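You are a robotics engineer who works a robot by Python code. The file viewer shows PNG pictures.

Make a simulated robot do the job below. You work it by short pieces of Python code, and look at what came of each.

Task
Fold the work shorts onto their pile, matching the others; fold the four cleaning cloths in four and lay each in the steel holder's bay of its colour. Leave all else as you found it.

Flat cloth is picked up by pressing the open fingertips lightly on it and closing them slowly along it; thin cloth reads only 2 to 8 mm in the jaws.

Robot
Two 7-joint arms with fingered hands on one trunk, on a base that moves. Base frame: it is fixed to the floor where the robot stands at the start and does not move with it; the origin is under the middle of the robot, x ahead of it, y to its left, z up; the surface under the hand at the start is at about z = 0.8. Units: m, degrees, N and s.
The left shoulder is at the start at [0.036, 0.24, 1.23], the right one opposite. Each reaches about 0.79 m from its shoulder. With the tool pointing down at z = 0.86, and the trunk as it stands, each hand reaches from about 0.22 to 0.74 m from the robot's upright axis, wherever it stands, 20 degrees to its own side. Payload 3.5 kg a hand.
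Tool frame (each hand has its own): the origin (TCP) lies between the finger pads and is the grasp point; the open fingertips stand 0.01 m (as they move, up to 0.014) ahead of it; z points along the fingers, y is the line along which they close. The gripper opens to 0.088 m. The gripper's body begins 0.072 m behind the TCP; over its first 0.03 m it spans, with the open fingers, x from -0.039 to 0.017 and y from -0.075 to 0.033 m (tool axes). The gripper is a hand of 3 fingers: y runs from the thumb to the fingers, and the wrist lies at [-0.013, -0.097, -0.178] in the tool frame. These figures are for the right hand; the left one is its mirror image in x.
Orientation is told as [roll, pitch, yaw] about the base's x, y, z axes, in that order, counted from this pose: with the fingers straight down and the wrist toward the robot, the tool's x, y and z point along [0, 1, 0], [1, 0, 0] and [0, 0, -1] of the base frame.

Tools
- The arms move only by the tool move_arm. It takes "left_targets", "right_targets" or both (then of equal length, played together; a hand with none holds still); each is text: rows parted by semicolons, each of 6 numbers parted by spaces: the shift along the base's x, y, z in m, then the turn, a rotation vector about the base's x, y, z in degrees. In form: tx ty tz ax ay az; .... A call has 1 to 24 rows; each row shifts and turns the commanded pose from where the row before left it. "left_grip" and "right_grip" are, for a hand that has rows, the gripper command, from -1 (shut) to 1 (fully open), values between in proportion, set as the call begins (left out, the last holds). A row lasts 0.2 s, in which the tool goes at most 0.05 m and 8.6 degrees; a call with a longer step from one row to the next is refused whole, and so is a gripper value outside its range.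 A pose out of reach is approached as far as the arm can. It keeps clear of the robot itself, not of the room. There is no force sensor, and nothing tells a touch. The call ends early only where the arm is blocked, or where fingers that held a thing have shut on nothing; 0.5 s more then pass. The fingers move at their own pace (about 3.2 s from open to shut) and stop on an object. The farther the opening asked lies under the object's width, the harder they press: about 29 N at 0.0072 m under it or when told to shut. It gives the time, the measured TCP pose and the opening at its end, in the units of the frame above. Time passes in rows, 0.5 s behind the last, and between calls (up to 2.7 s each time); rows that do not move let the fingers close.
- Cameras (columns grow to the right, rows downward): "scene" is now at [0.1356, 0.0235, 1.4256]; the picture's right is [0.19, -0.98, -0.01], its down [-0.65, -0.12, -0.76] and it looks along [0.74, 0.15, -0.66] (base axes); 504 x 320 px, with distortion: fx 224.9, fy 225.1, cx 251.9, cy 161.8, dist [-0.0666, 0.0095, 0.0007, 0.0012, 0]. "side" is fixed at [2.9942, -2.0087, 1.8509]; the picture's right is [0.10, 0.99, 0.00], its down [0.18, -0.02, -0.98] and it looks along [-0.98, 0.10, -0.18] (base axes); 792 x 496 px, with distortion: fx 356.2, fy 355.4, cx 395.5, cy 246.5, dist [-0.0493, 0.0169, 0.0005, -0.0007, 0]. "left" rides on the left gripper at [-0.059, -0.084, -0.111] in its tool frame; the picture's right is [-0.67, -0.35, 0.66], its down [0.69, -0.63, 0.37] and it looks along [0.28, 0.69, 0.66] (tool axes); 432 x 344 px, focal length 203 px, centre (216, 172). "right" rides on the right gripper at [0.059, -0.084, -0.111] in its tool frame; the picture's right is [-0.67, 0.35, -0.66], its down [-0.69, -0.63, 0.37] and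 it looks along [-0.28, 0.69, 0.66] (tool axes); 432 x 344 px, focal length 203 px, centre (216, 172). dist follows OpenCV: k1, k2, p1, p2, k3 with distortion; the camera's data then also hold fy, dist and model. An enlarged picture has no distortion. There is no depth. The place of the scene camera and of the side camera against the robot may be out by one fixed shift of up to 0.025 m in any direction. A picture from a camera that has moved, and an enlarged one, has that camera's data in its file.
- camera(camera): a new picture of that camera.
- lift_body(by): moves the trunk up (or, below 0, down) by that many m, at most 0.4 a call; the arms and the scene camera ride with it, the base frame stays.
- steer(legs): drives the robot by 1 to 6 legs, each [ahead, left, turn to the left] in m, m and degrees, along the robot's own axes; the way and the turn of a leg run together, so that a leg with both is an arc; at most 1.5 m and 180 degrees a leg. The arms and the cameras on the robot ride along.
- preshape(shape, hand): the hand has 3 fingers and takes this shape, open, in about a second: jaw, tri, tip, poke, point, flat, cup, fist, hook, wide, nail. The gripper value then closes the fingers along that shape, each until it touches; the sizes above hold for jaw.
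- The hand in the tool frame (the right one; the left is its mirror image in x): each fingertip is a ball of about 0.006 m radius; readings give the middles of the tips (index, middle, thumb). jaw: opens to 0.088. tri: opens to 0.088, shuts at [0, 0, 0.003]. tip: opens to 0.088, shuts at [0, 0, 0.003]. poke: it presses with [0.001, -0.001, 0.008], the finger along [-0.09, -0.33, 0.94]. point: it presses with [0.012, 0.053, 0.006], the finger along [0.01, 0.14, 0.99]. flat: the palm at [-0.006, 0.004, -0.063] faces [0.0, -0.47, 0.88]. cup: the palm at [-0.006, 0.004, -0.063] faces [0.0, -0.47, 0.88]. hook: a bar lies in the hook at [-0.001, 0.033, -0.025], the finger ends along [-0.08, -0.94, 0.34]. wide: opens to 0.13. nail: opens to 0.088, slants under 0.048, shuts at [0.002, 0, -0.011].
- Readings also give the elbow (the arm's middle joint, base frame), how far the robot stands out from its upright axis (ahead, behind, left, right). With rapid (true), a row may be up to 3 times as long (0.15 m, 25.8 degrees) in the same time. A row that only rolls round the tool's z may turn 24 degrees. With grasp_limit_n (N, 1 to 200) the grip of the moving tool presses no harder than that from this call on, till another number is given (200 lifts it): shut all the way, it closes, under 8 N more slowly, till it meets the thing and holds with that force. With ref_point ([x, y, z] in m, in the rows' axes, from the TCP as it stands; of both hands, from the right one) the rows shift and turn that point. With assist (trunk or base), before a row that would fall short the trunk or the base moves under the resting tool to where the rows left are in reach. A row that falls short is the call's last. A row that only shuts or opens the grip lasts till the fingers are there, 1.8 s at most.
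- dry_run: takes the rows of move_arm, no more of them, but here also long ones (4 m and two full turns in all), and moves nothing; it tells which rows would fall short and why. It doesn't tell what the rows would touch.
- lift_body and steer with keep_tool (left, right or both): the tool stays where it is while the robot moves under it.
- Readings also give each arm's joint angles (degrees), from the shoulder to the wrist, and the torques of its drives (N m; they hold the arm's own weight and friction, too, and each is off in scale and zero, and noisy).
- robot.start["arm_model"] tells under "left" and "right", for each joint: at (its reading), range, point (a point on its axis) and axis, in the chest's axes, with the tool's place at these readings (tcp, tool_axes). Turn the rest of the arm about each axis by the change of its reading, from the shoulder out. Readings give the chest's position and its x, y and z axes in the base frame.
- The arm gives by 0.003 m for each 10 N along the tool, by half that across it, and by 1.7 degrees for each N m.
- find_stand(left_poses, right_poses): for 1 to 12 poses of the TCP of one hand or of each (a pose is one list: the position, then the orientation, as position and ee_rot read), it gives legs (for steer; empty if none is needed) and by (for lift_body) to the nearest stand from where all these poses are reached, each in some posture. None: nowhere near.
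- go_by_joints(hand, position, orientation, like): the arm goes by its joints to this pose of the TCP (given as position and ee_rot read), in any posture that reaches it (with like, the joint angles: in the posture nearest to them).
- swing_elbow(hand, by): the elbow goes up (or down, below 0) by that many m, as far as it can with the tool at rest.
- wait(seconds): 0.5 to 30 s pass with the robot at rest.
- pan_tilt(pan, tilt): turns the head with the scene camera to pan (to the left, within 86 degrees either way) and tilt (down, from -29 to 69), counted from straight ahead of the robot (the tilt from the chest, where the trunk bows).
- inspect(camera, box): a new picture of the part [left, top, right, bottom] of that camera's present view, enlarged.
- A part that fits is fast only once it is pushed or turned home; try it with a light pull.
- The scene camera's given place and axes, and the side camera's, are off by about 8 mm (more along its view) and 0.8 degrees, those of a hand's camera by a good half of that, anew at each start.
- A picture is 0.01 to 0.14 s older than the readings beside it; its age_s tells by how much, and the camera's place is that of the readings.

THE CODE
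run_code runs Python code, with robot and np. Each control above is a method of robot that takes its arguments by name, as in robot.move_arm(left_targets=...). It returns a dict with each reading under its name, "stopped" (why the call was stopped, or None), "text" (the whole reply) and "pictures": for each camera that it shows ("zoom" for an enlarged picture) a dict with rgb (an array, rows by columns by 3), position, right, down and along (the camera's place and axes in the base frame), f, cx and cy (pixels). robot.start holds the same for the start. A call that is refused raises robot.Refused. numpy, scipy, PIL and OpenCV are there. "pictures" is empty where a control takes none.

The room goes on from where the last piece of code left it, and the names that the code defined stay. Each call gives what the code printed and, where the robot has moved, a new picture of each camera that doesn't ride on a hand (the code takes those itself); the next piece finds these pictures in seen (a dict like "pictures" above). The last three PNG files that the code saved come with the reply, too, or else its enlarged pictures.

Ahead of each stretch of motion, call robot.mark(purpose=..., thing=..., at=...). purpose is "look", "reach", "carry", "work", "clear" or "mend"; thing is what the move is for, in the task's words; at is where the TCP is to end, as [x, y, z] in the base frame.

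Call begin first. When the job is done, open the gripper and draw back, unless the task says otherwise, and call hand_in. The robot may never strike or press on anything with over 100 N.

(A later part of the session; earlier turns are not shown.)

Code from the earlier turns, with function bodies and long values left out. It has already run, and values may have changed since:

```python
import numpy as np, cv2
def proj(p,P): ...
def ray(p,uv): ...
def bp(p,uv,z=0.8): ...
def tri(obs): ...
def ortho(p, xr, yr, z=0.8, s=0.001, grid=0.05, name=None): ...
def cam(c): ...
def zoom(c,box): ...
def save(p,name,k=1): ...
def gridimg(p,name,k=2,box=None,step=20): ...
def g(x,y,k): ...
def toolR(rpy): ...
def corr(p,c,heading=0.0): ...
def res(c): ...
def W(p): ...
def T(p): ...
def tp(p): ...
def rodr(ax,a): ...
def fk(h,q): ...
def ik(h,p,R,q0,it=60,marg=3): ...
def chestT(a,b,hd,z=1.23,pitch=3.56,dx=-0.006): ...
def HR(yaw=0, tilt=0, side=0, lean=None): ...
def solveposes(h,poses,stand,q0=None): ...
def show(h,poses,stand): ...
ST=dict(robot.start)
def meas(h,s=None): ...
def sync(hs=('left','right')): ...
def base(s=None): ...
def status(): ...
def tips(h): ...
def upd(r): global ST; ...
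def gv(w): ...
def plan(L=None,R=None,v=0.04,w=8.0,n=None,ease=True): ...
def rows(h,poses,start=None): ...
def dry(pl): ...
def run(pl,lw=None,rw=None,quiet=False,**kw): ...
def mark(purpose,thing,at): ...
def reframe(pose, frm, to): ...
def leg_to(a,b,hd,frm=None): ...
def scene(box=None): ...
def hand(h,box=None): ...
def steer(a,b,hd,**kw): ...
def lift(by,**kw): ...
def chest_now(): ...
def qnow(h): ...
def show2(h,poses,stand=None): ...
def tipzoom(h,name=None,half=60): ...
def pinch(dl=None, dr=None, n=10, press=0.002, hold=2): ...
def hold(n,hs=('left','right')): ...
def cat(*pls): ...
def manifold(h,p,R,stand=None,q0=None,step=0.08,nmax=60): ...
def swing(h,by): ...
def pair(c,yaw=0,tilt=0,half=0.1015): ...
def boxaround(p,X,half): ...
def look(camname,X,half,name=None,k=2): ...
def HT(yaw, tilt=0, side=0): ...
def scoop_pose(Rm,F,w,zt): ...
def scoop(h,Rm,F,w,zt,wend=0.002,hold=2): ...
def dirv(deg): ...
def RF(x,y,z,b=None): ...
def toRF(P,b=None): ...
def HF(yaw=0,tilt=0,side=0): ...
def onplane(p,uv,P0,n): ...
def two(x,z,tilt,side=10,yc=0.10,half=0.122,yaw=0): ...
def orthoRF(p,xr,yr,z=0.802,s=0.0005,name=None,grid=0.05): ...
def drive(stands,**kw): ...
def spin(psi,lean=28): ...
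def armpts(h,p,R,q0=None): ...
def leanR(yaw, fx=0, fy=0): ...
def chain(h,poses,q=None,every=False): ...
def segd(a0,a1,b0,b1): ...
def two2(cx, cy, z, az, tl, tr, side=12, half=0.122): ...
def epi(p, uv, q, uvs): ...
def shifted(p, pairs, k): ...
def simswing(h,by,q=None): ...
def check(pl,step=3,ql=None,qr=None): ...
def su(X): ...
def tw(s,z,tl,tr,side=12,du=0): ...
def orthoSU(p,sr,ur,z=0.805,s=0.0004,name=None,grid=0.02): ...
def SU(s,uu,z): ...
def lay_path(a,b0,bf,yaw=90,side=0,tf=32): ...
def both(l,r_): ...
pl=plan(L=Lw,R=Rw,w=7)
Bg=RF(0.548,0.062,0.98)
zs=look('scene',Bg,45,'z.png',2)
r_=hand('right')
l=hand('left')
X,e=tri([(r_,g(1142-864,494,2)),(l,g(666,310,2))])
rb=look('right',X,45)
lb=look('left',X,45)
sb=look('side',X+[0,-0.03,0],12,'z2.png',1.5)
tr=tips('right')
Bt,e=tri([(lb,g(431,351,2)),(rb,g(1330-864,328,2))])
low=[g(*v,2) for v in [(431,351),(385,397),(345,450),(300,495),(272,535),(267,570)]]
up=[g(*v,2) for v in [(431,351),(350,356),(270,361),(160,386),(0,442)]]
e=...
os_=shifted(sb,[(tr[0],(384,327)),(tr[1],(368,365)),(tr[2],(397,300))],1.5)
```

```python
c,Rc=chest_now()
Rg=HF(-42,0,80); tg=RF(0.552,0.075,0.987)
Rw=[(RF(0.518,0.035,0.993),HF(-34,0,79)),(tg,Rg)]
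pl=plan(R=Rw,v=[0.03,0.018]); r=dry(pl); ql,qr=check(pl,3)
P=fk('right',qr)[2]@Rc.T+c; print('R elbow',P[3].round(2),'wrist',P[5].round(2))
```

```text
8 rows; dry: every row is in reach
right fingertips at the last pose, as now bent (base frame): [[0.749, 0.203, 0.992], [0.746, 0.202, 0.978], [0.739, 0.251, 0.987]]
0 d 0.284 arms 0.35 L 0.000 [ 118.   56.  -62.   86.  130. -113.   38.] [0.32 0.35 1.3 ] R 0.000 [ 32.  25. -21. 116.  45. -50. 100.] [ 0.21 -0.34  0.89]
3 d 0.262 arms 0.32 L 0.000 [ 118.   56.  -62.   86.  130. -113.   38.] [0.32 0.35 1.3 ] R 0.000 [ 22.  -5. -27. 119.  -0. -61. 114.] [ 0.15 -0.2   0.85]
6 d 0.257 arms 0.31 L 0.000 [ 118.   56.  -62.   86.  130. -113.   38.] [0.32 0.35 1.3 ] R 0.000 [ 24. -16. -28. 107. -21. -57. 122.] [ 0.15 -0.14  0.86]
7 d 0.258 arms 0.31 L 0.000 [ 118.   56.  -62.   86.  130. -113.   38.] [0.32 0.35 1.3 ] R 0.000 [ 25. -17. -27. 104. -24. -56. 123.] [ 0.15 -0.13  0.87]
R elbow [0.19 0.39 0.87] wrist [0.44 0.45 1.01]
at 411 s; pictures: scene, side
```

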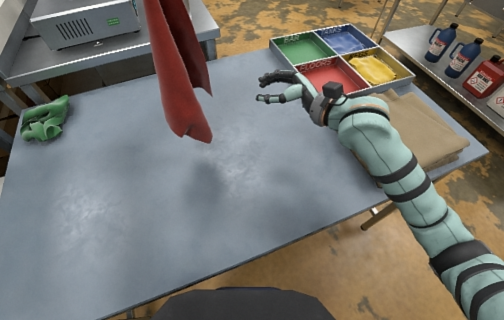

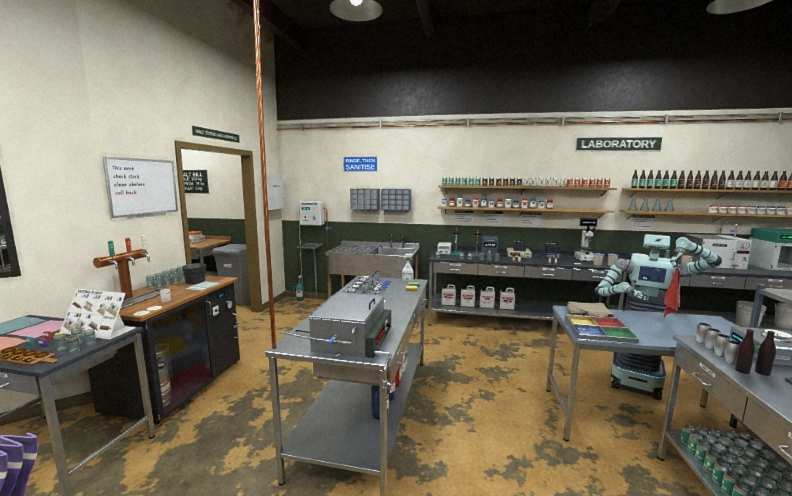

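```python
ql,qr=check(pl,3,qr=simswing('right',0.09))
if np.degrees(qr[6])<166 and toRF(fk('right',qr)[2][3]@Rc.T+c)[2]>0.89:
    swing('right',0.09)
    run(pl,rw=0.033)
    rb=look('right',tg,55); lb=look('left',tg,45); both(lb,rb); sb=look('side',tg,11,'z2.png',1.5)
```

```text
0 d 0.284 arms 0.35 L 0.000 [ 118.   56.  -62.   86.  130. -113.   38.] [0.32 0.35 1.3 ] R 0.000 [ 44.  46. -42. 117.  25. -37. 135.] [ 0.25 -0.42  0.97]
3 d 0.262 arms 0.32 L 0.000 [ 118.   56.  -62.   86.  130. -113.   38.] [0.32 0.35 1.3 ] R 0.000 [ 35.  17. -41. 120.   0. -72. 147.] [ 0.22 -0.29  0.88]
6 d 0.257 arms 0.31 L 0.000 [ 118.   56.  -62.   86.  130. -113.   38.] [0.32 0.35 1.3 ] R 0.000 [ 38.   5. -42. 108. -12. -75. 154.] [ 0.23 -0.23  0.88]
7 d 0.258 arms 0.31 L 0.000 [ 118.   56.  -62.   86.  130. -113.   38.] [0.32 0.35 1.3 ] R 0.000 [ 39.   4. -42. 105. -14. -75. 155.] [ 0.23 -0.22  0.88]
at 411 s; pictures: none, as the robot has not moved
```

```python
Rg=HF(-37,0,73)
Rw=[(RF(0.522,0.035,0.997),HF(-30,0,74)),(tg,Rg)]
pl=plan(R=Rw,v=[0.03,0.018])
ql,qr=check(pl,3,qr=simswing('right',0.11))
if np.degrees(qr[6])<166 and toRF(fk('right',qr)[2][3]@Rc.T+c)[2]>0.895:
    swing('right',0.11)
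    run(pl,rw=0.033)
    rb=look('right',tg,55); lb=look('left',tg,45); both(lb,rb); sb=look('side',tg,11,'z2.png',1.5)
```

```text
0 d 0.282 arms 0.34 L 0.000 [ 118.   56.  -62.   86.  130. -113.   38.] [0.32 0.35 1.3 ] R 0.000 [ 49.  49. -48. 117.  20. -38. 145.] [ 0.27 -0.42  0.99]
3 d 0.256 arms 0.31 L 0.000 [ 118.   56.  -62.   86.  130. -113.   38.] [0.32 0.35 1.3 ] R 0.000 [ 46.  24. -48. 119.  11. -81. 157.] [ 0.27 -0.31  0.92]
6 d 0.258 arms 0.31 L 0.000 [ 118.   56.  -62.   86.  130. -113.   38.] [0.32 0.35 1.3 ] R 0.000 [ 50.  15. -49. 108.   5. -85. 160.] [ 0.29 -0.26  0.92]
t 412.0 base [  0.099   0.571 -21.6  ] chest z 1.139 stopped None
  left [0.6366 0.487  1.24  ] off [ 0.7 -0.3  0. ] 0.1deg w 0.0 elbow [0.527 0.78  1.295] q [117.0, 55.5, -60.6, 86.0, 130.1, -114.2, 38.9]
  right [0.5871 0.3395 0.9957] off [-1.1  0.1  0.7] 0.1deg w 0.0365 elbow [0.18  0.067 1.013] q [49.6, 53.8, -48.9, 115.3, 22.5, -27.9, 140.1]
t 414.2 base [  0.099   0.571 -21.6  ] chest z 1.138 stopped None
  left [0.6368 0.4882 1.2399] off [ 0.9  0.9 -0.1] 0.1deg w 0.0 elbow [0.527 0.78  1.295] q [117.2, 55.5, -60.7, 85.9, 130.3, -114.4, 38.9]
  right [0.6388 0.4387 0.9874] off [-0.9  1.4  0.4] 0.1deg w 0.034 elbow [0.251 0.256 0.898] q [44.0, 8.7, -42.6, 108.4, 1.4, -81.3, 150.2]
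at 414 s; pictures: scene, side, m.png, z2.png
```

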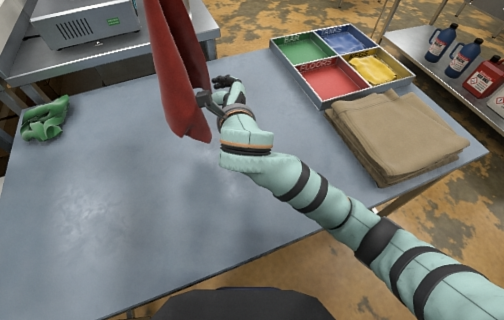

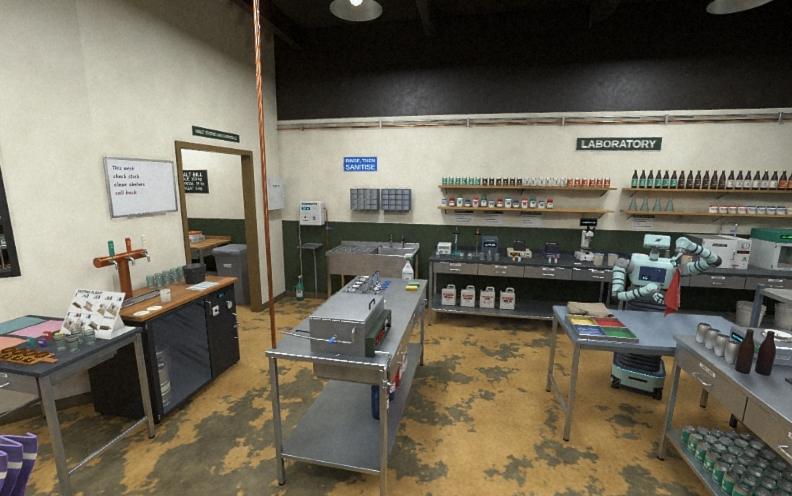

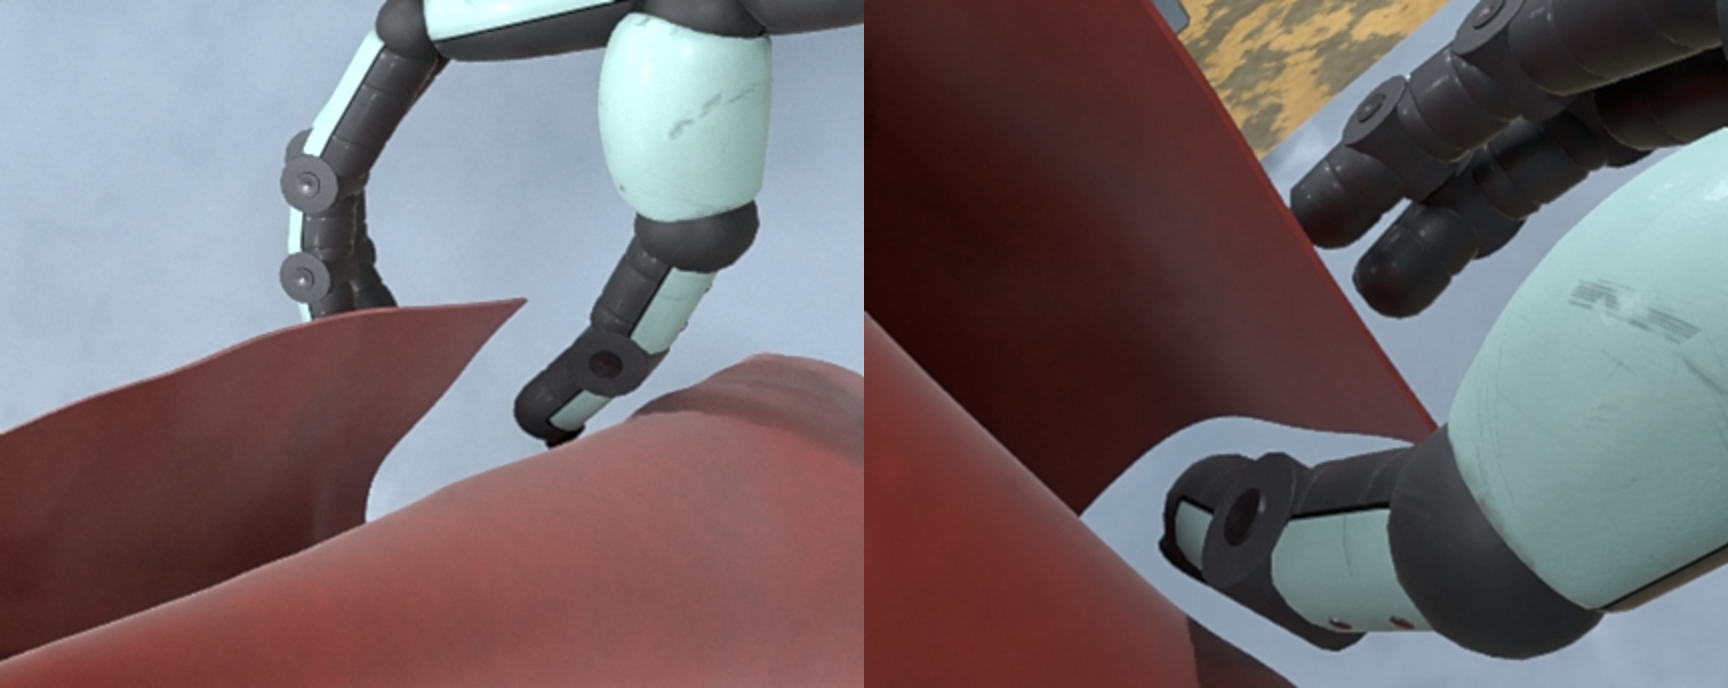

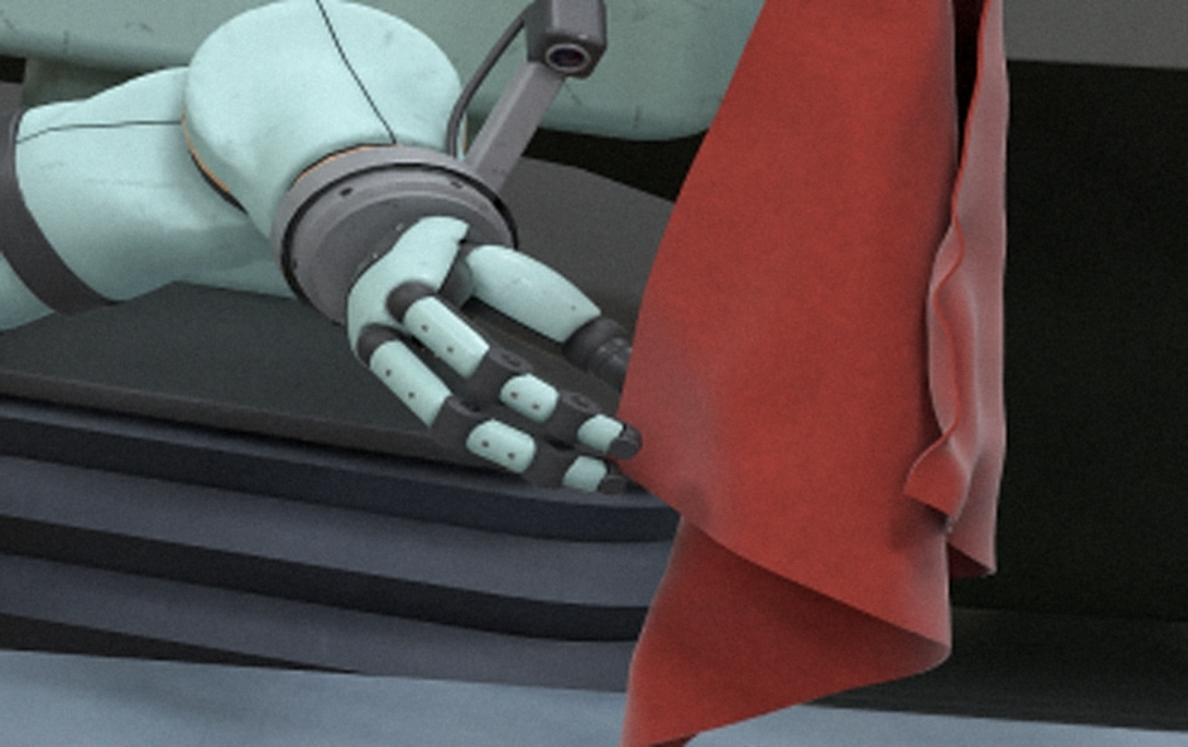

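```python
run({'right':[(tg+[0,0,0.003],Rg)]*8},rw=0)
print(ST['right_fingertips'],ST['left_fingertips'])
rb=look('right',tg,55); lb=look('left',tg,45); both(lb,rb)
tz=tipzoom('left','t.png',40)
```

```text
t 416.5 base [  0.099   0.571 -21.6  ] chest z 1.138 stopped None
  left [0.637  0.4881 1.2398] off [ 1.1  0.9 -0.2] 0.1deg w 0.0 elbow [0.527 0.78  1.294] q [117.2, 55.5, -60.7, 85.9, 130.3, -114.4, 38.9]
  right [0.6389 0.4383 0.9907] off [-0.9  1.   0.7] 0.1deg w 0.0 elbow [0.252 0.257 0.899] q [44.2, 8.6, -42.2, 108.7, 1.9, -81.7, 149.8]
[[0.0055, 0.0017, 0.003], [-0.009, 0.0015, 0.0036], [0.0004, -0.0094, 0.0033]] [[-0.0038, -0.0085, -0.0009], [0.0118, 0.0027, 0.0035], [0.0024, 0.0087, -0.003]]
at 418 s; pictures: scene, side, m.png, t.png
```

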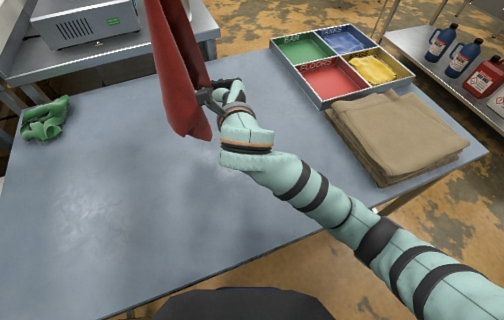

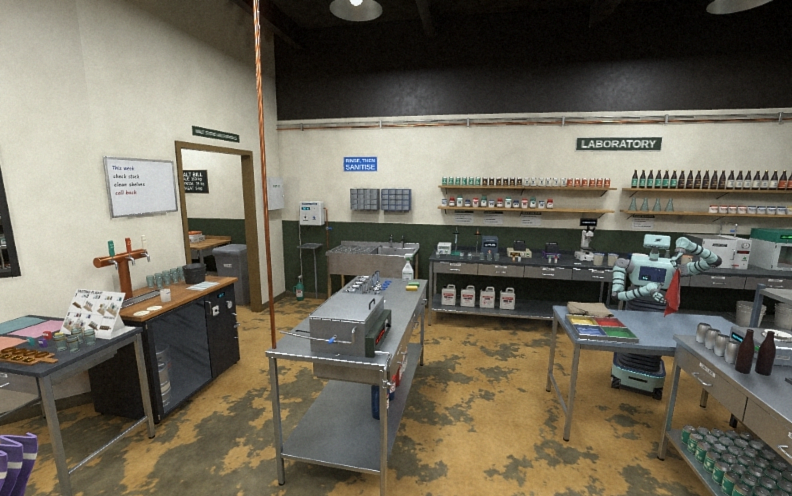

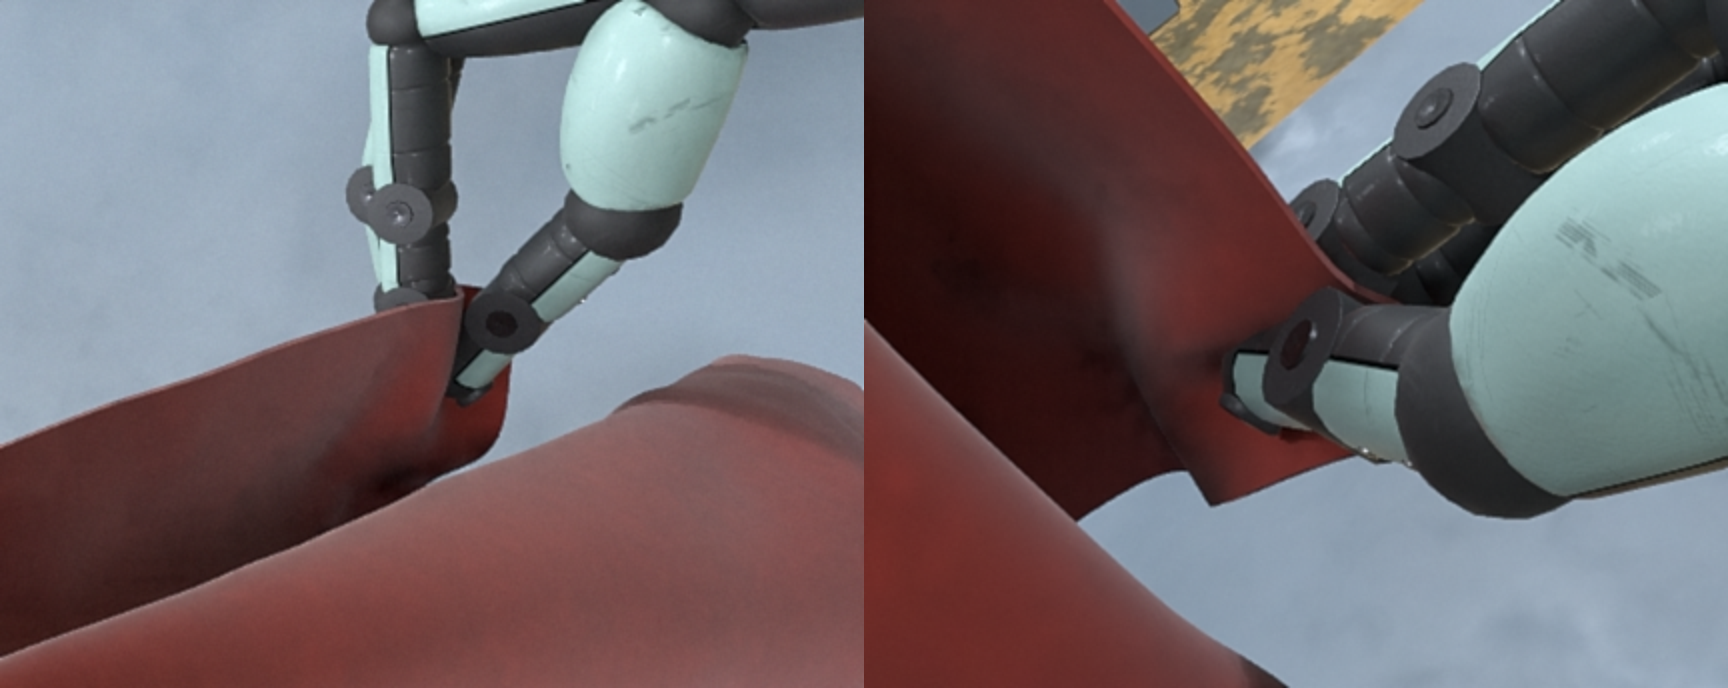

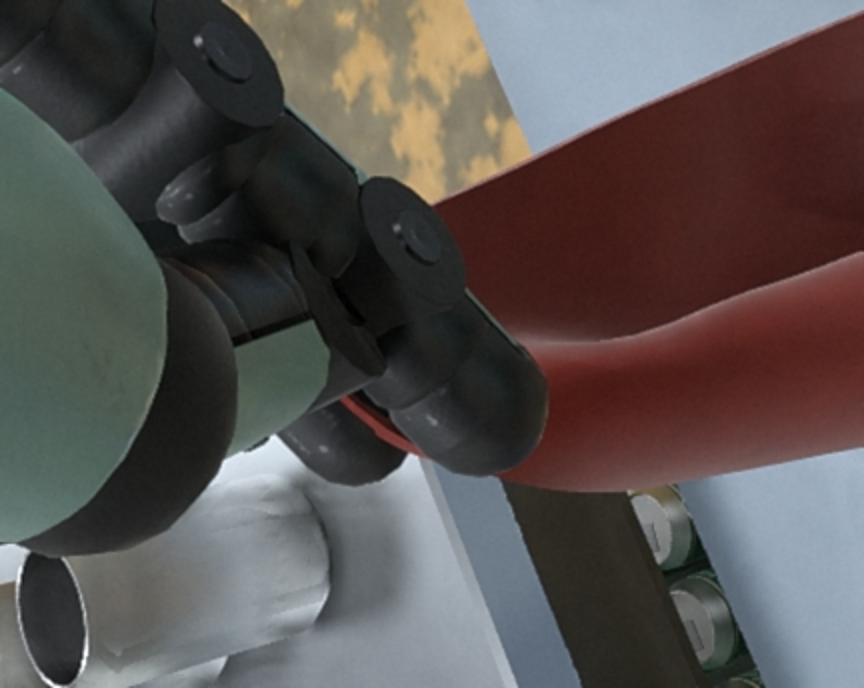

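```python
c,Rc=chest_now()
az=90; f=np.array([1.0,0]); u=np.array([0,1.0]); c0=np.array([0.55,0.08]); HALF=0.124
def tw(s,z,tilt,side=10,du=0,yl=-12,yr=0):
    q=c0+f*s+u*du
    return (RF(*(q+u*HALF),z),leanR(az-90+yl,tilt*np.cos(np.radians(az-90))+side*np.sin(np.radians(az-90)),tilt*np.sin(np.radians(az-90))-side*np.cos(np.radians(az-90)))),(RF(*(q-u*HALF),z),HF(az-90+yr,tilt,side))
Ls,Rs=tw(0,1.13,15,14)
Lw=[(RF(0.54,0.17,1.205),HF(-32,2,4)),Ls]; Rw=[(RF(0.55,0.0,1.045),HF(-18,8,44)),Rs]
pl=plan(L=Lw,R=Rw,v=0.025); r=dry(pl); _=check(pl,3)
if 'every row is in reach' in r['text']:
    mark('work','red cloth',Rs[0])
    run(pl)
    zs=look('scene',RF(0.55,0.08,1.0),85,'z.png',2)
    sa=look('side',RF(0.55,0.08,1.0),32,'z2.png',1.5)
    r_=hand('right'); l=hand('left'); both(l,r_)
```

```text
10 rows; dry: every row is in reach
left fingertips at the last pose, as now bent (base frame): [[0.814, 0.329, 1.129], [0.832, 0.329, 1.125], [0.829, 0.321, 1.135]]
right fingertips at the last pose, as now bent (base frame): [[0.668, 0.138, 1.129], [0.661, 0.126, 1.125], [0.661, 0.137, 1.127]]
0 d 0.252 arms 0.30 L 0.000 [ 116.   57.  -60.   87.  129. -113.   40.] [0.32 0.36 1.29] R 0.000 [ 45.  11. -41. 110.   7. -83. 146.] [ 0.27 -0.25  0.9 ]
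3 d 0.236 arms 0.28 L 0.000 [ 107.   67.  -56.   94.  124. -100.   48.] [0.3  0.41 1.26] R 0.000 [  53.   19.  -31.  117.   39. -101.  128.] [ 0.3  -0.28  0.94]
6 d 0.232 arms 0.27 L 0.000 [ 95.  77. -53. 106. 110. -83.  58.] [0.27 0.46 1.23] R 0.000 [  64.   24.  -26.  116.   63. -120.  117.] [ 0.34 -0.29  1.  ]
9 d 0.248 arms 0.28 L 0.000 [ 83.  84. -51. 117.  90. -66.  73.] [0.23 0.49 1.2 ] R 0.000 [  76.   28.  -25.  111.   80. -133.  110.] [ 0.37 -0.29  1.07]
t 420.3 base [  0.099   0.571 -21.6  ] chest z 1.1377 stopped None
  left [0.6855 0.5588 1.1295] off [ 0.1  0.8 -0.5] 0.3deg w 0.0 elbow [0.495 0.941 1.204] q [83.0, 84.0, -51.0, 117.2, 90.1, -65.6, 73.0]
  right [0.5934 0.3293 1.1308] off [-0.7  1.9  0.8] 0.3deg w 0.0 elbow [0.328 0.159 1.073] q [76.5, 29.3, -25.9, 111.5, 81.6, -133.0, 111.4]
at 422 s; pictures: scene, side, z.png, z2.png, m.png
```

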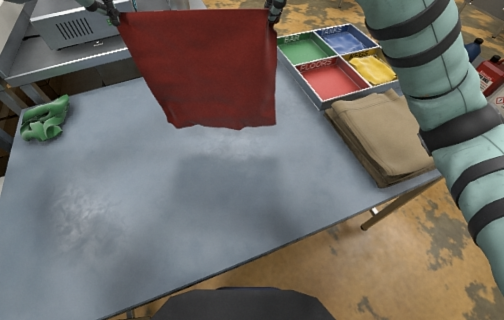

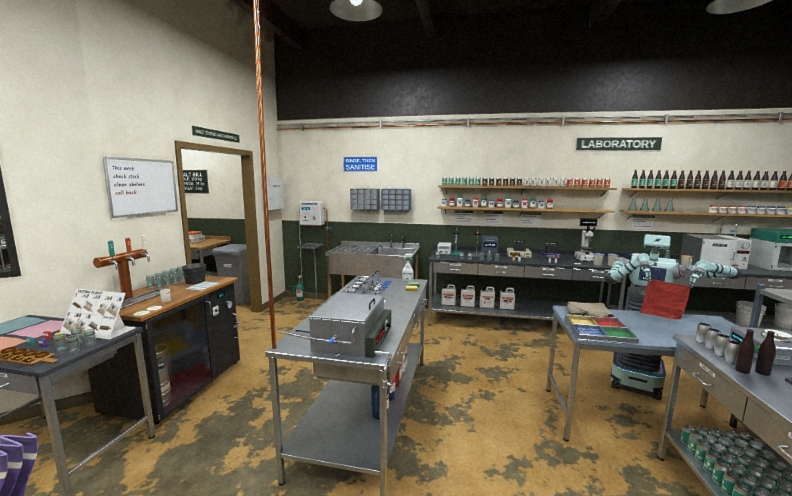

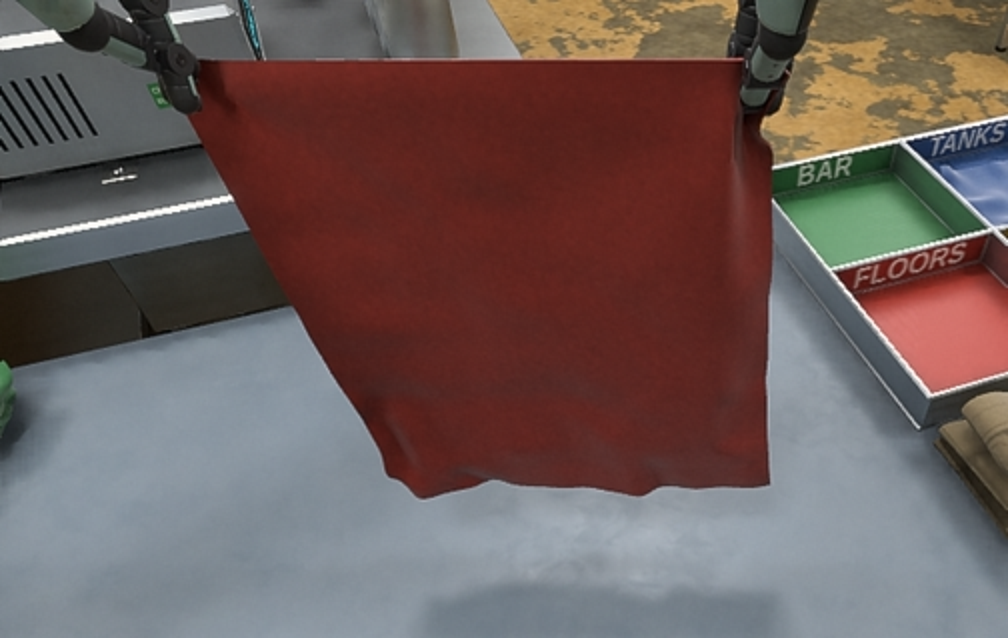

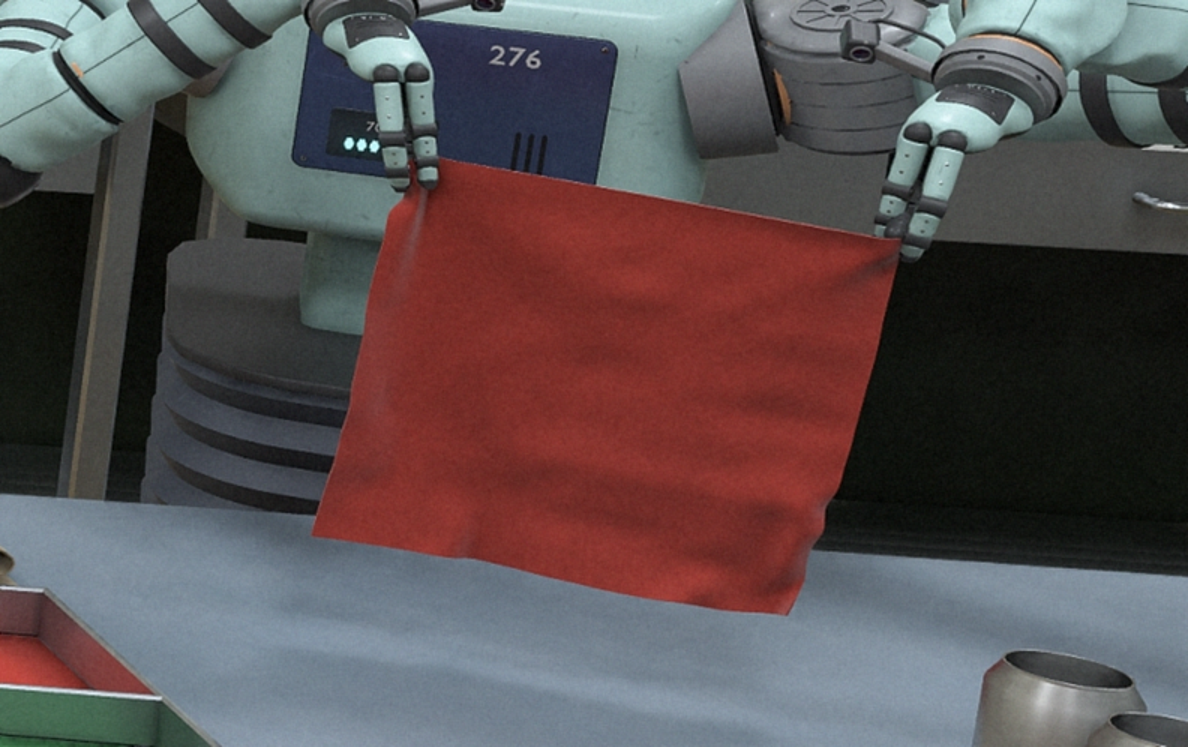

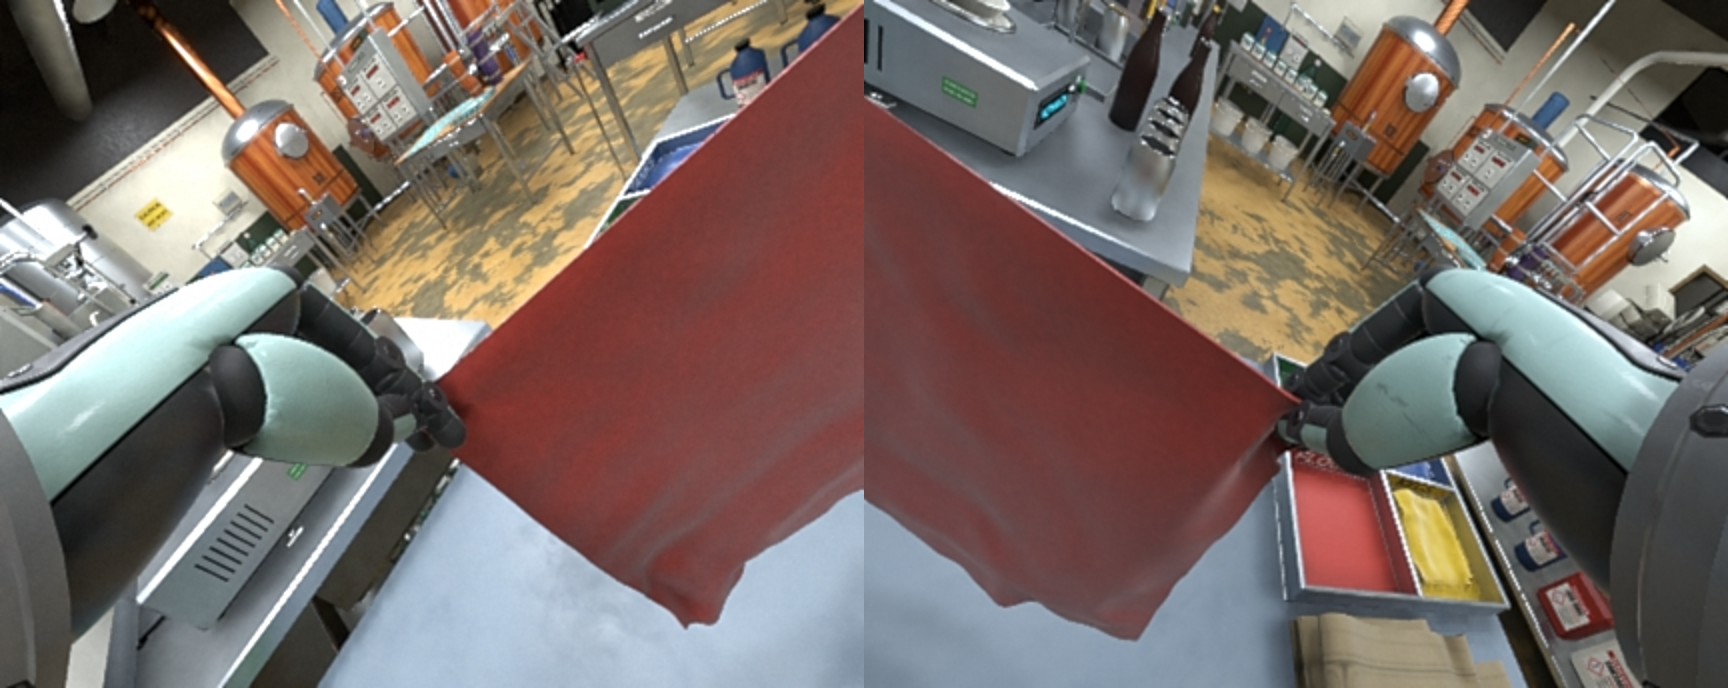

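```python
X,e=tri([(zs,g(770,485,2)),(r_,g(1137-864,640,2))]); print('C',toRF(X).round(3),e)
X,e=tri([(zs,g(388,474,2)),(l,g(688,629,2))]); print('D',toRF(X).round(3),e)
zs2=look('scene',RF(0.55,0.08,1.0),85,'z.png',2)
sa2=look('side',RF(0.55,0.08,1.0),32,'z2.png',1.5)
r2=hand('right'); l2=hand('left'); both(l2,r2)
```

```text
C [ 0.571 -0.082  0.839] [array([ 0.4, -0.1]), array([-0.4, -0.1])]
D [0.542 0.19  0.884] [array([ 1.4, -1.2]), array([0.2, 2.4])]
at 422 s; pictures: z.png, z2.png, m.png
```

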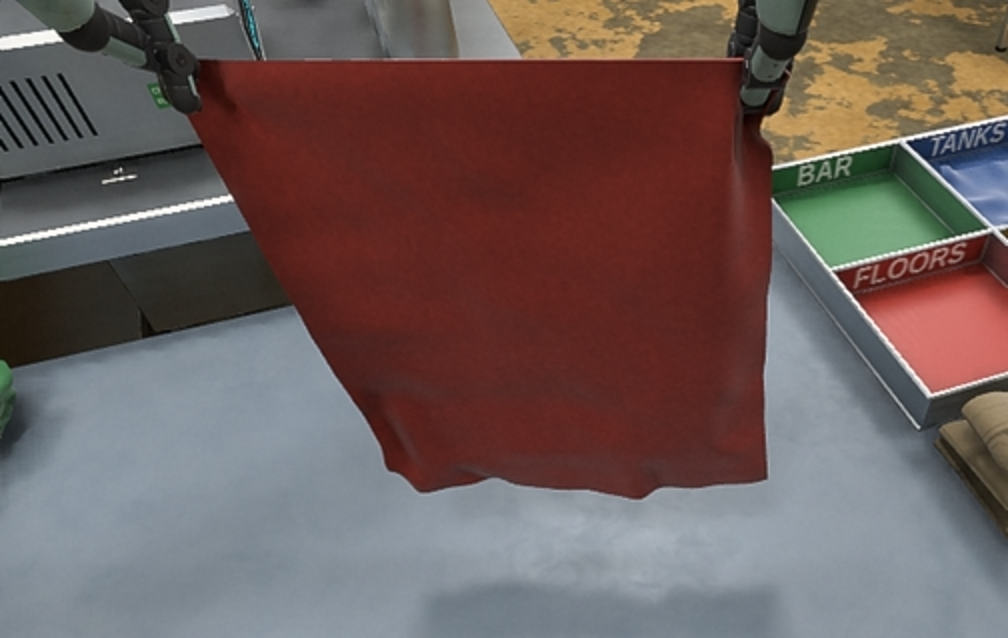

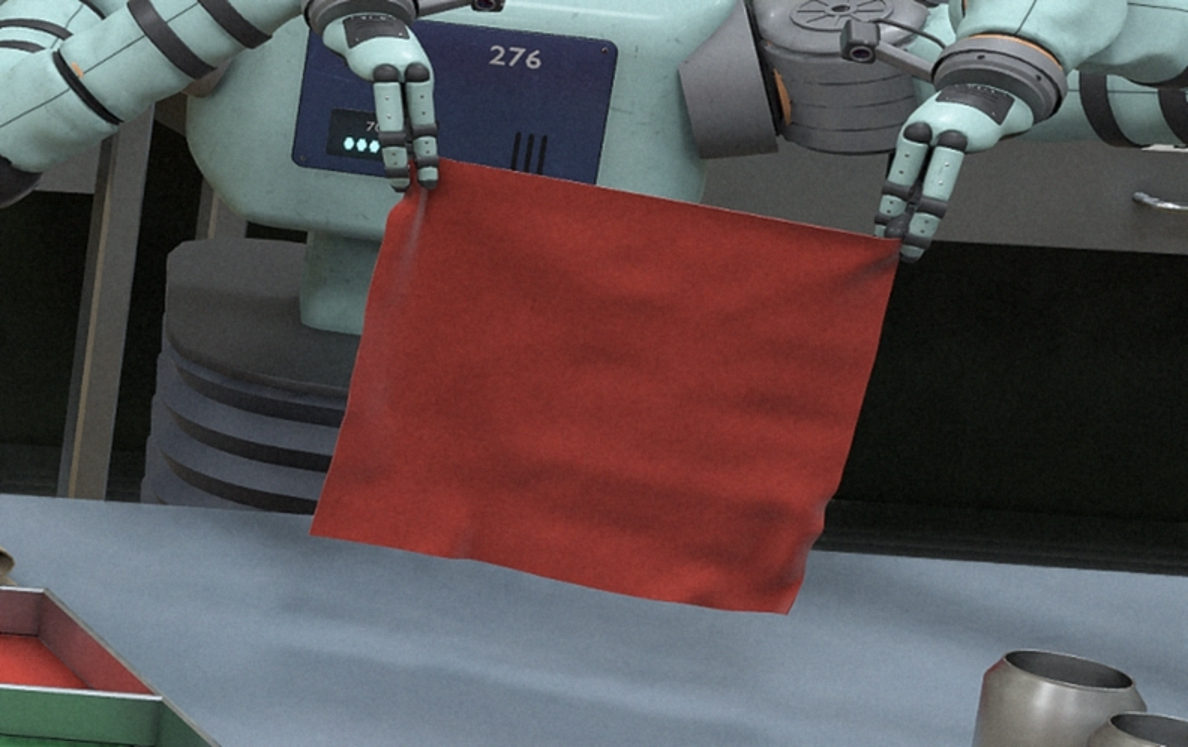

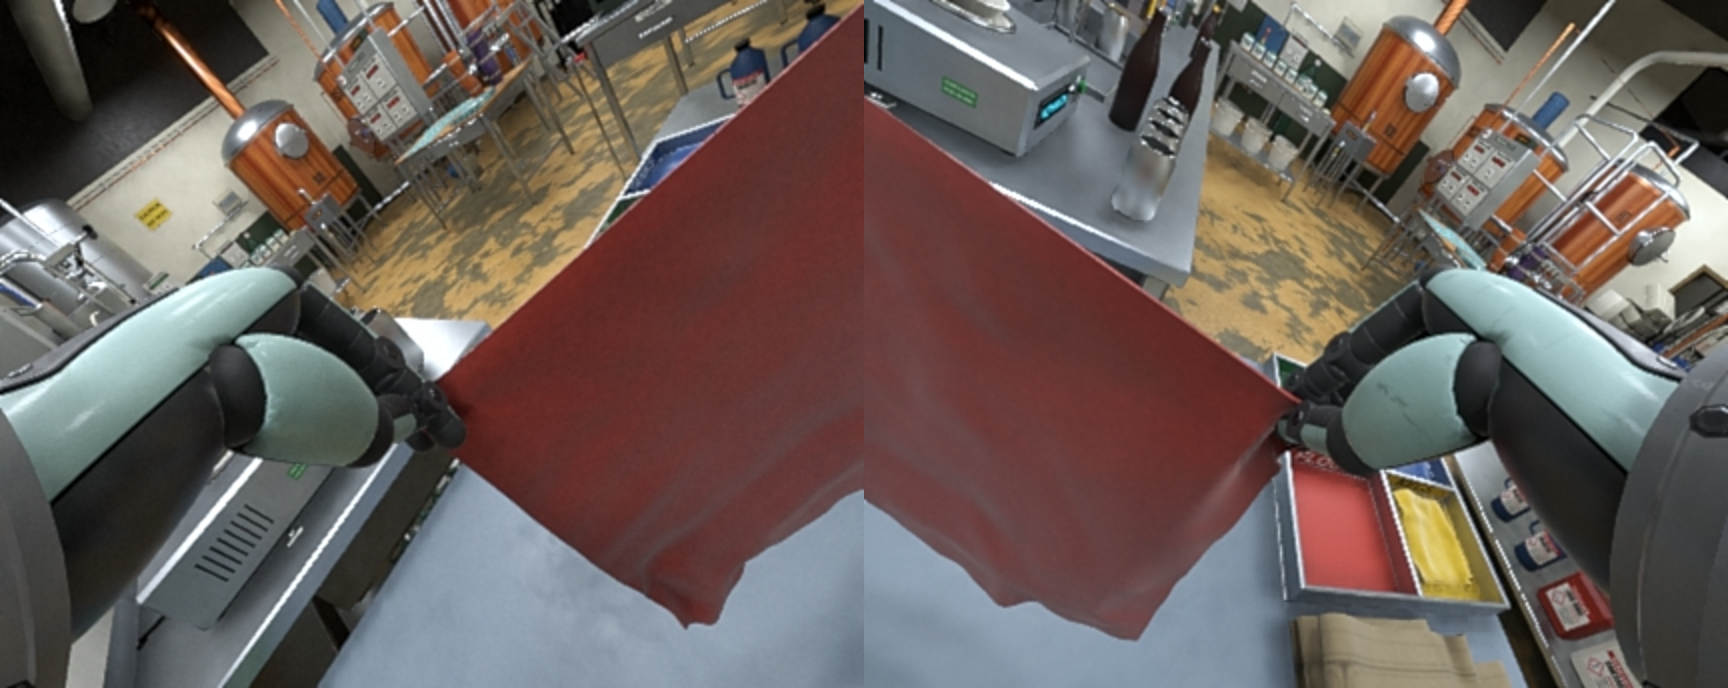

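```python
c,Rc=chest_now(); HALF=0.1245
def tw2(s,z,tilt,side=10,du=0,dz=0.006,ds=0.0):
    (pL,RL),(pR,RR)=tw(s,z,tilt,side,du)
    fv=RF(f[0],f[1],0)-RF(0,0,0)
    return (pL+[0,0,dz]+fv*ds,RL),(pR-[0,0,dz]-fv*ds,RR)
seq=[(0.05,1.09,15,12),(0.04,1.052,15,10),(-0.015,1.005,12,10),(-0.11,0.93,8,10)]
ps=[tw2(*x) for x in seq]
pl=plan(L=[p[0] for p in ps],R=[p[1] for p in ps],v=0.025)
r=dry(pl); ql,qr=check(pl,4)
if 'every row is in reach' in r['text']:
    mark('work','red cloth',ps[-1][1][0])
    run(pl)
    zs=look('scene',RF(0.52,0.08,0.84),80,'z.png',2)
    r_=hand('right'); l=hand('left'); both(l,r_)
    sa=look('side',RF(0.52,0.08,0.84),24,'z2.png',1.5)
```

```text
14 rows; dry: every row is in reach
left fingertips at the last pose, as now bent (base frame): [[0.729, 0.399, 0.936], [0.747, 0.399, 0.931], [0.745, 0.39, 0.941]]
right fingertips at the last pose, as now bent (base frame): [[0.584, 0.208, 0.923], [0.573, 0.196, 0.92], [0.577, 0.204, 0.923]]
0 d 0.248 arms 0.28 L 0.000 [ 83.  81. -52. 114.  89. -66.  71.] [0.25 0.48 1.2 ] R 0.000 [  75.   28.  -25.  108.   77. -128.  106.] [ 0.37 -0.29  1.06]
4 d 0.249 arms 0.27 L 0.000 [ 77.  76. -55. 111.  77. -62.  71.] [0.26 0.48 1.17] R 0.000 [  68.   27.  -30.  104.   61. -116.   95.] [ 0.35 -0.3   1.02]
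8 d 0.249 arms 0.27 L 0.000 [ 68.  82. -56. 126.  69. -61.  82.] [0.23 0.5  1.16] R 0.000 [  58.   26.  -34.  118.   63. -125.  106.] [ 0.32 -0.31  0.97]
12 d 0.249 arms 0.27 L 0.000 [ 58.  87. -57. 139.  56. -61.  93.] [0.2  0.51 1.15] R 0.000 [  47.   26.  -40.  130.   61. -132.  115.] [ 0.28 -0.32  0.93]
13 d 0.249 arms 0.27 L 0.000 [ 56.  87. -58. 140.  55. -62.  95.] [0.19 0.52 1.15] R 0.000 [  45.   26.  -41.  131.   60. -132.  115.] [ 0.27 -0.32  0.92]
t 425.6 base [  0.099   0.571 -21.6  ] chest z 1.1378 stopped None
  left [0.5828 0.5988 0.9363] off [-0.5 -0.2  0.3] 0.6deg w 0.0 elbow [0.466 0.982 1.145] q [54.7, 87.0, -55.5, 140.7, 55.1, -61.6, 94.3]
  right [0.4911 0.3684 0.9252] off [-0.5  1.   1.2] 0.5deg w 0.0 elbow [0.233 0.172 0.925] q [45.6, 25.7, -41.1, 131.9, 61.0, -133.5, 115.8]
at 426 s; pictures: scene, side, z.png, m.png, z2.png
```

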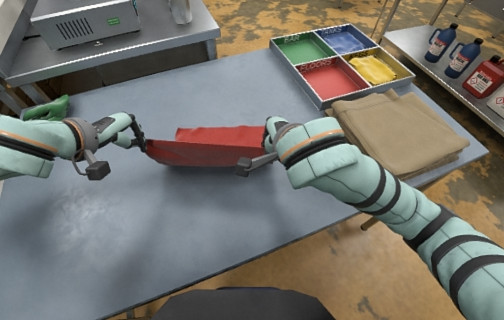

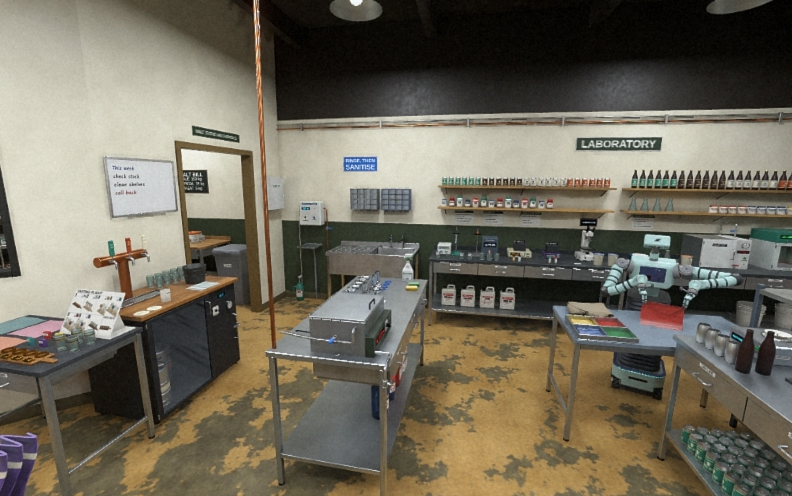

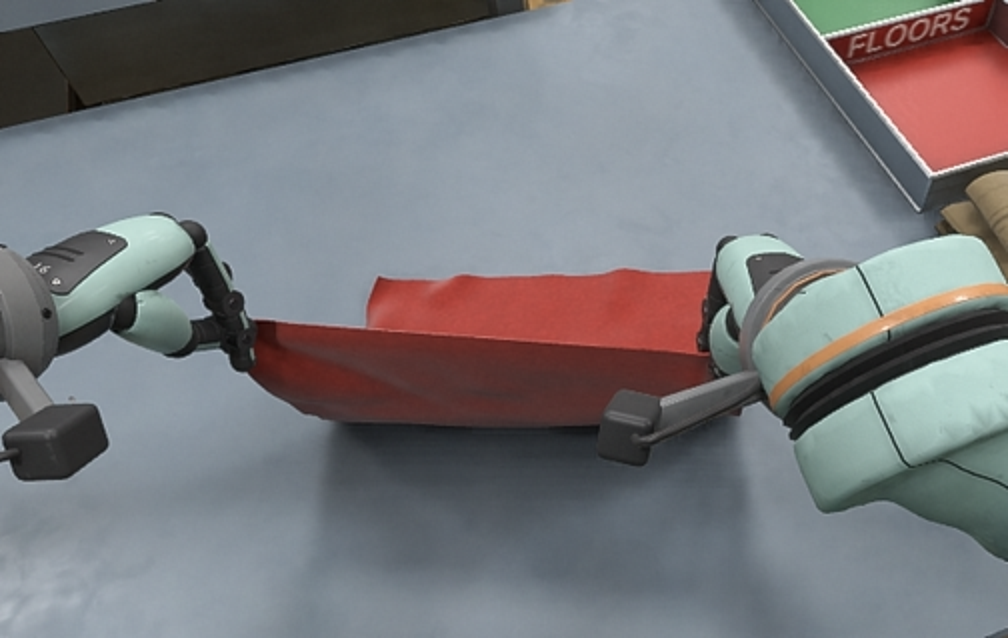

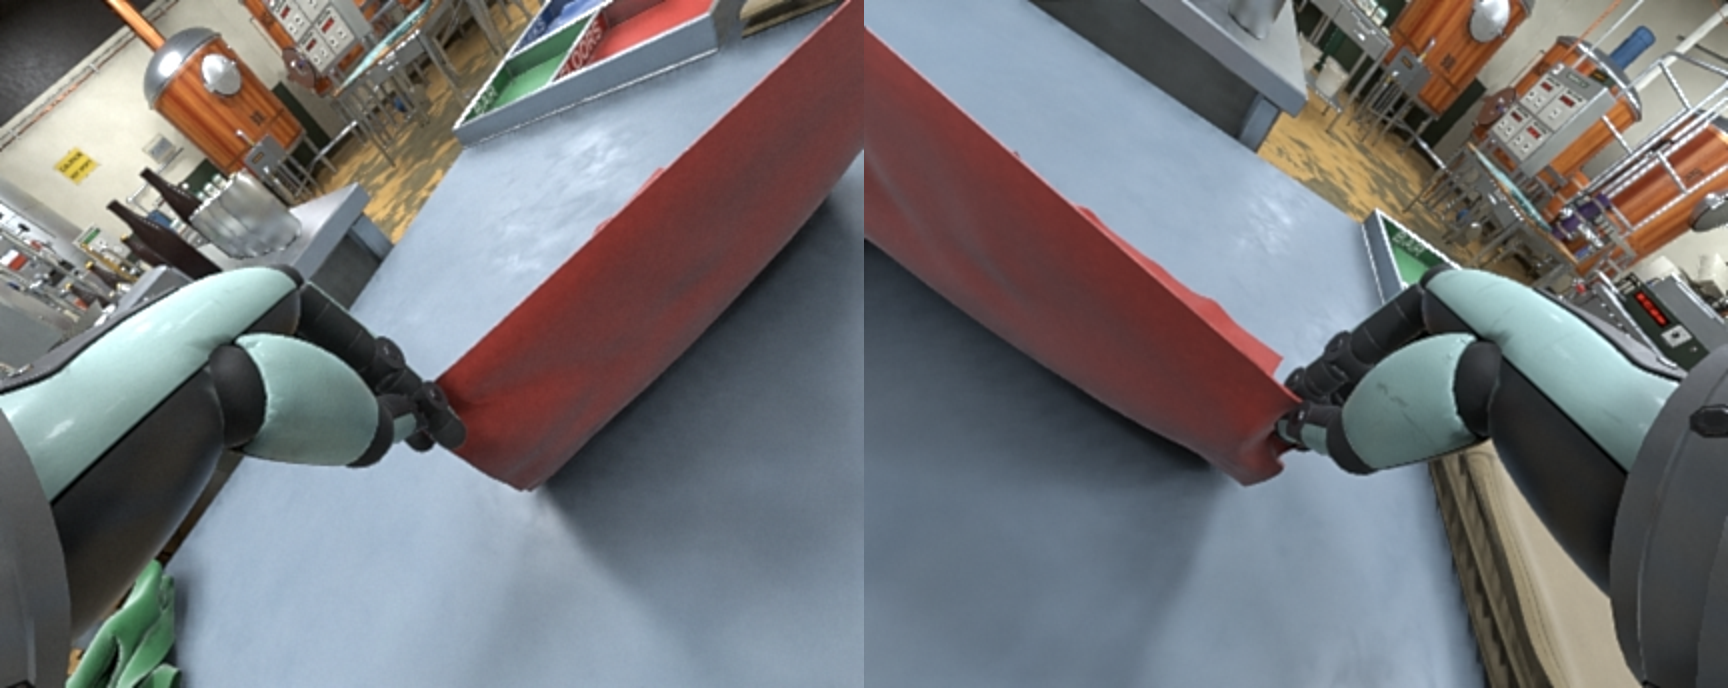

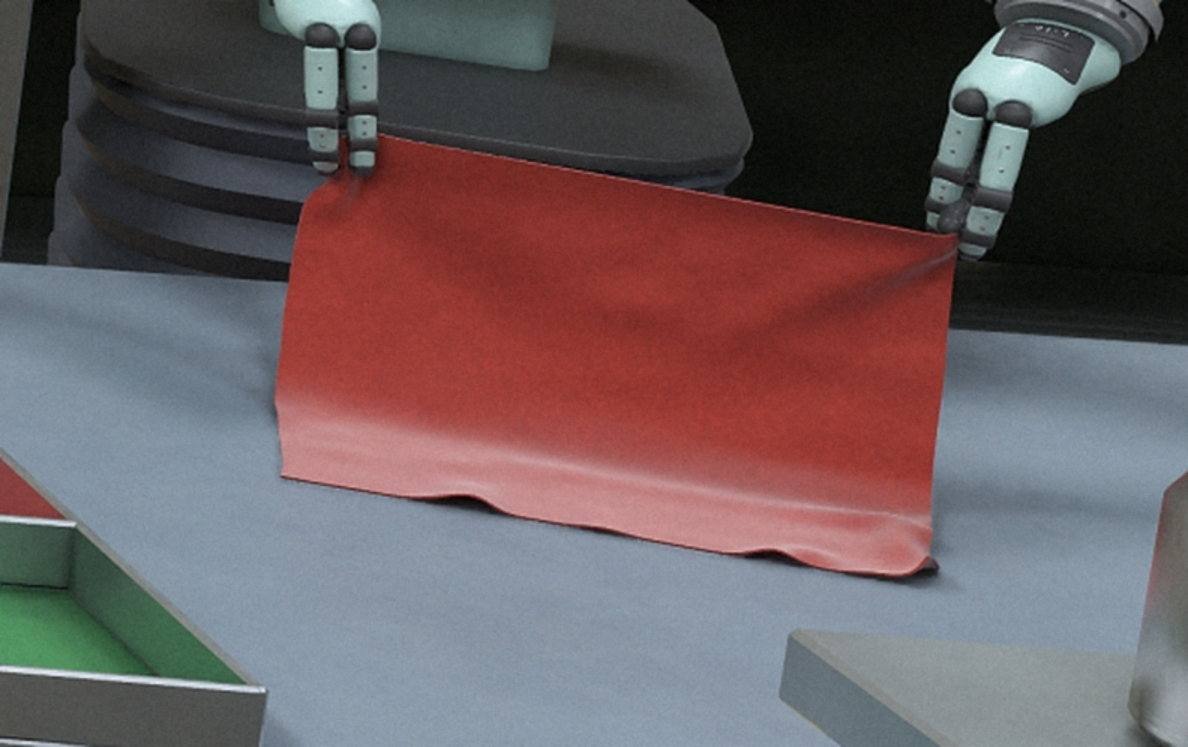

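```python
import inspect as _i
status()
```

```text
t 425.6 base [  0.099   0.571 -21.6  ] chest z 1.1378 stopped None
  left [0.5828 0.5988 0.9363] off [-0.5 -0.2  0.3] 0.6deg w 0.0 elbow [0.466 0.982 1.145] q [54.7, 87.0, -55.5, 140.7, 55.1, -61.6, 94.3]
  right [0.4911 0.3684 0.9252] off [-0.5  1.   1.2] 0.5deg w 0.0 elbow [0.233 0.172 0.925] q [45.6, 25.7, -41.1, 131.9, 61.0, -133.5, 115.8]
at 426 s; pictures: none, as the robot has not moved
```

```python
zs=look('scene',SU(0.0,0,0.81),0.26,'zs.png',2)
l=hand('left'); r_=hand('right'); both(l,r_)
orthoSU(scene(),(-0.2,0.25),(-0.22,0.22),z=0.803,s=0.0006,name='o.png')
print(su(meas('left')[0]),su(meas('right')[0]))
```

```text
Traceback (most recent call last):
  File "code45", line 11, in look
    z=f(boxaround(f(),X,half))
  File "code45", line 10, in <lambda>
    f=(lambda b=None: scene(b)) if camname=='scene' else ((lambda b=None: tp(cam('side') if b is None else zoom('side',b))) if camname=='side' else (lambda b=None: hand(camname,b)))
                      ~~~~~^^^
  File "code15", line 80, in scene
    p=cam('scene') if box is None else zoom('scene',box)
                                       ~~~~^^^^^^^^^^^^^
  File "code2", line 52, in zoom
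    r=robot.inspect(camera=c,box=[int(b) for b in box]); return r['pictures']['zoom']
Refused: the box must be [left, top, right, bottom]
at 426 s; pictures: none, as the robot has not moved
```

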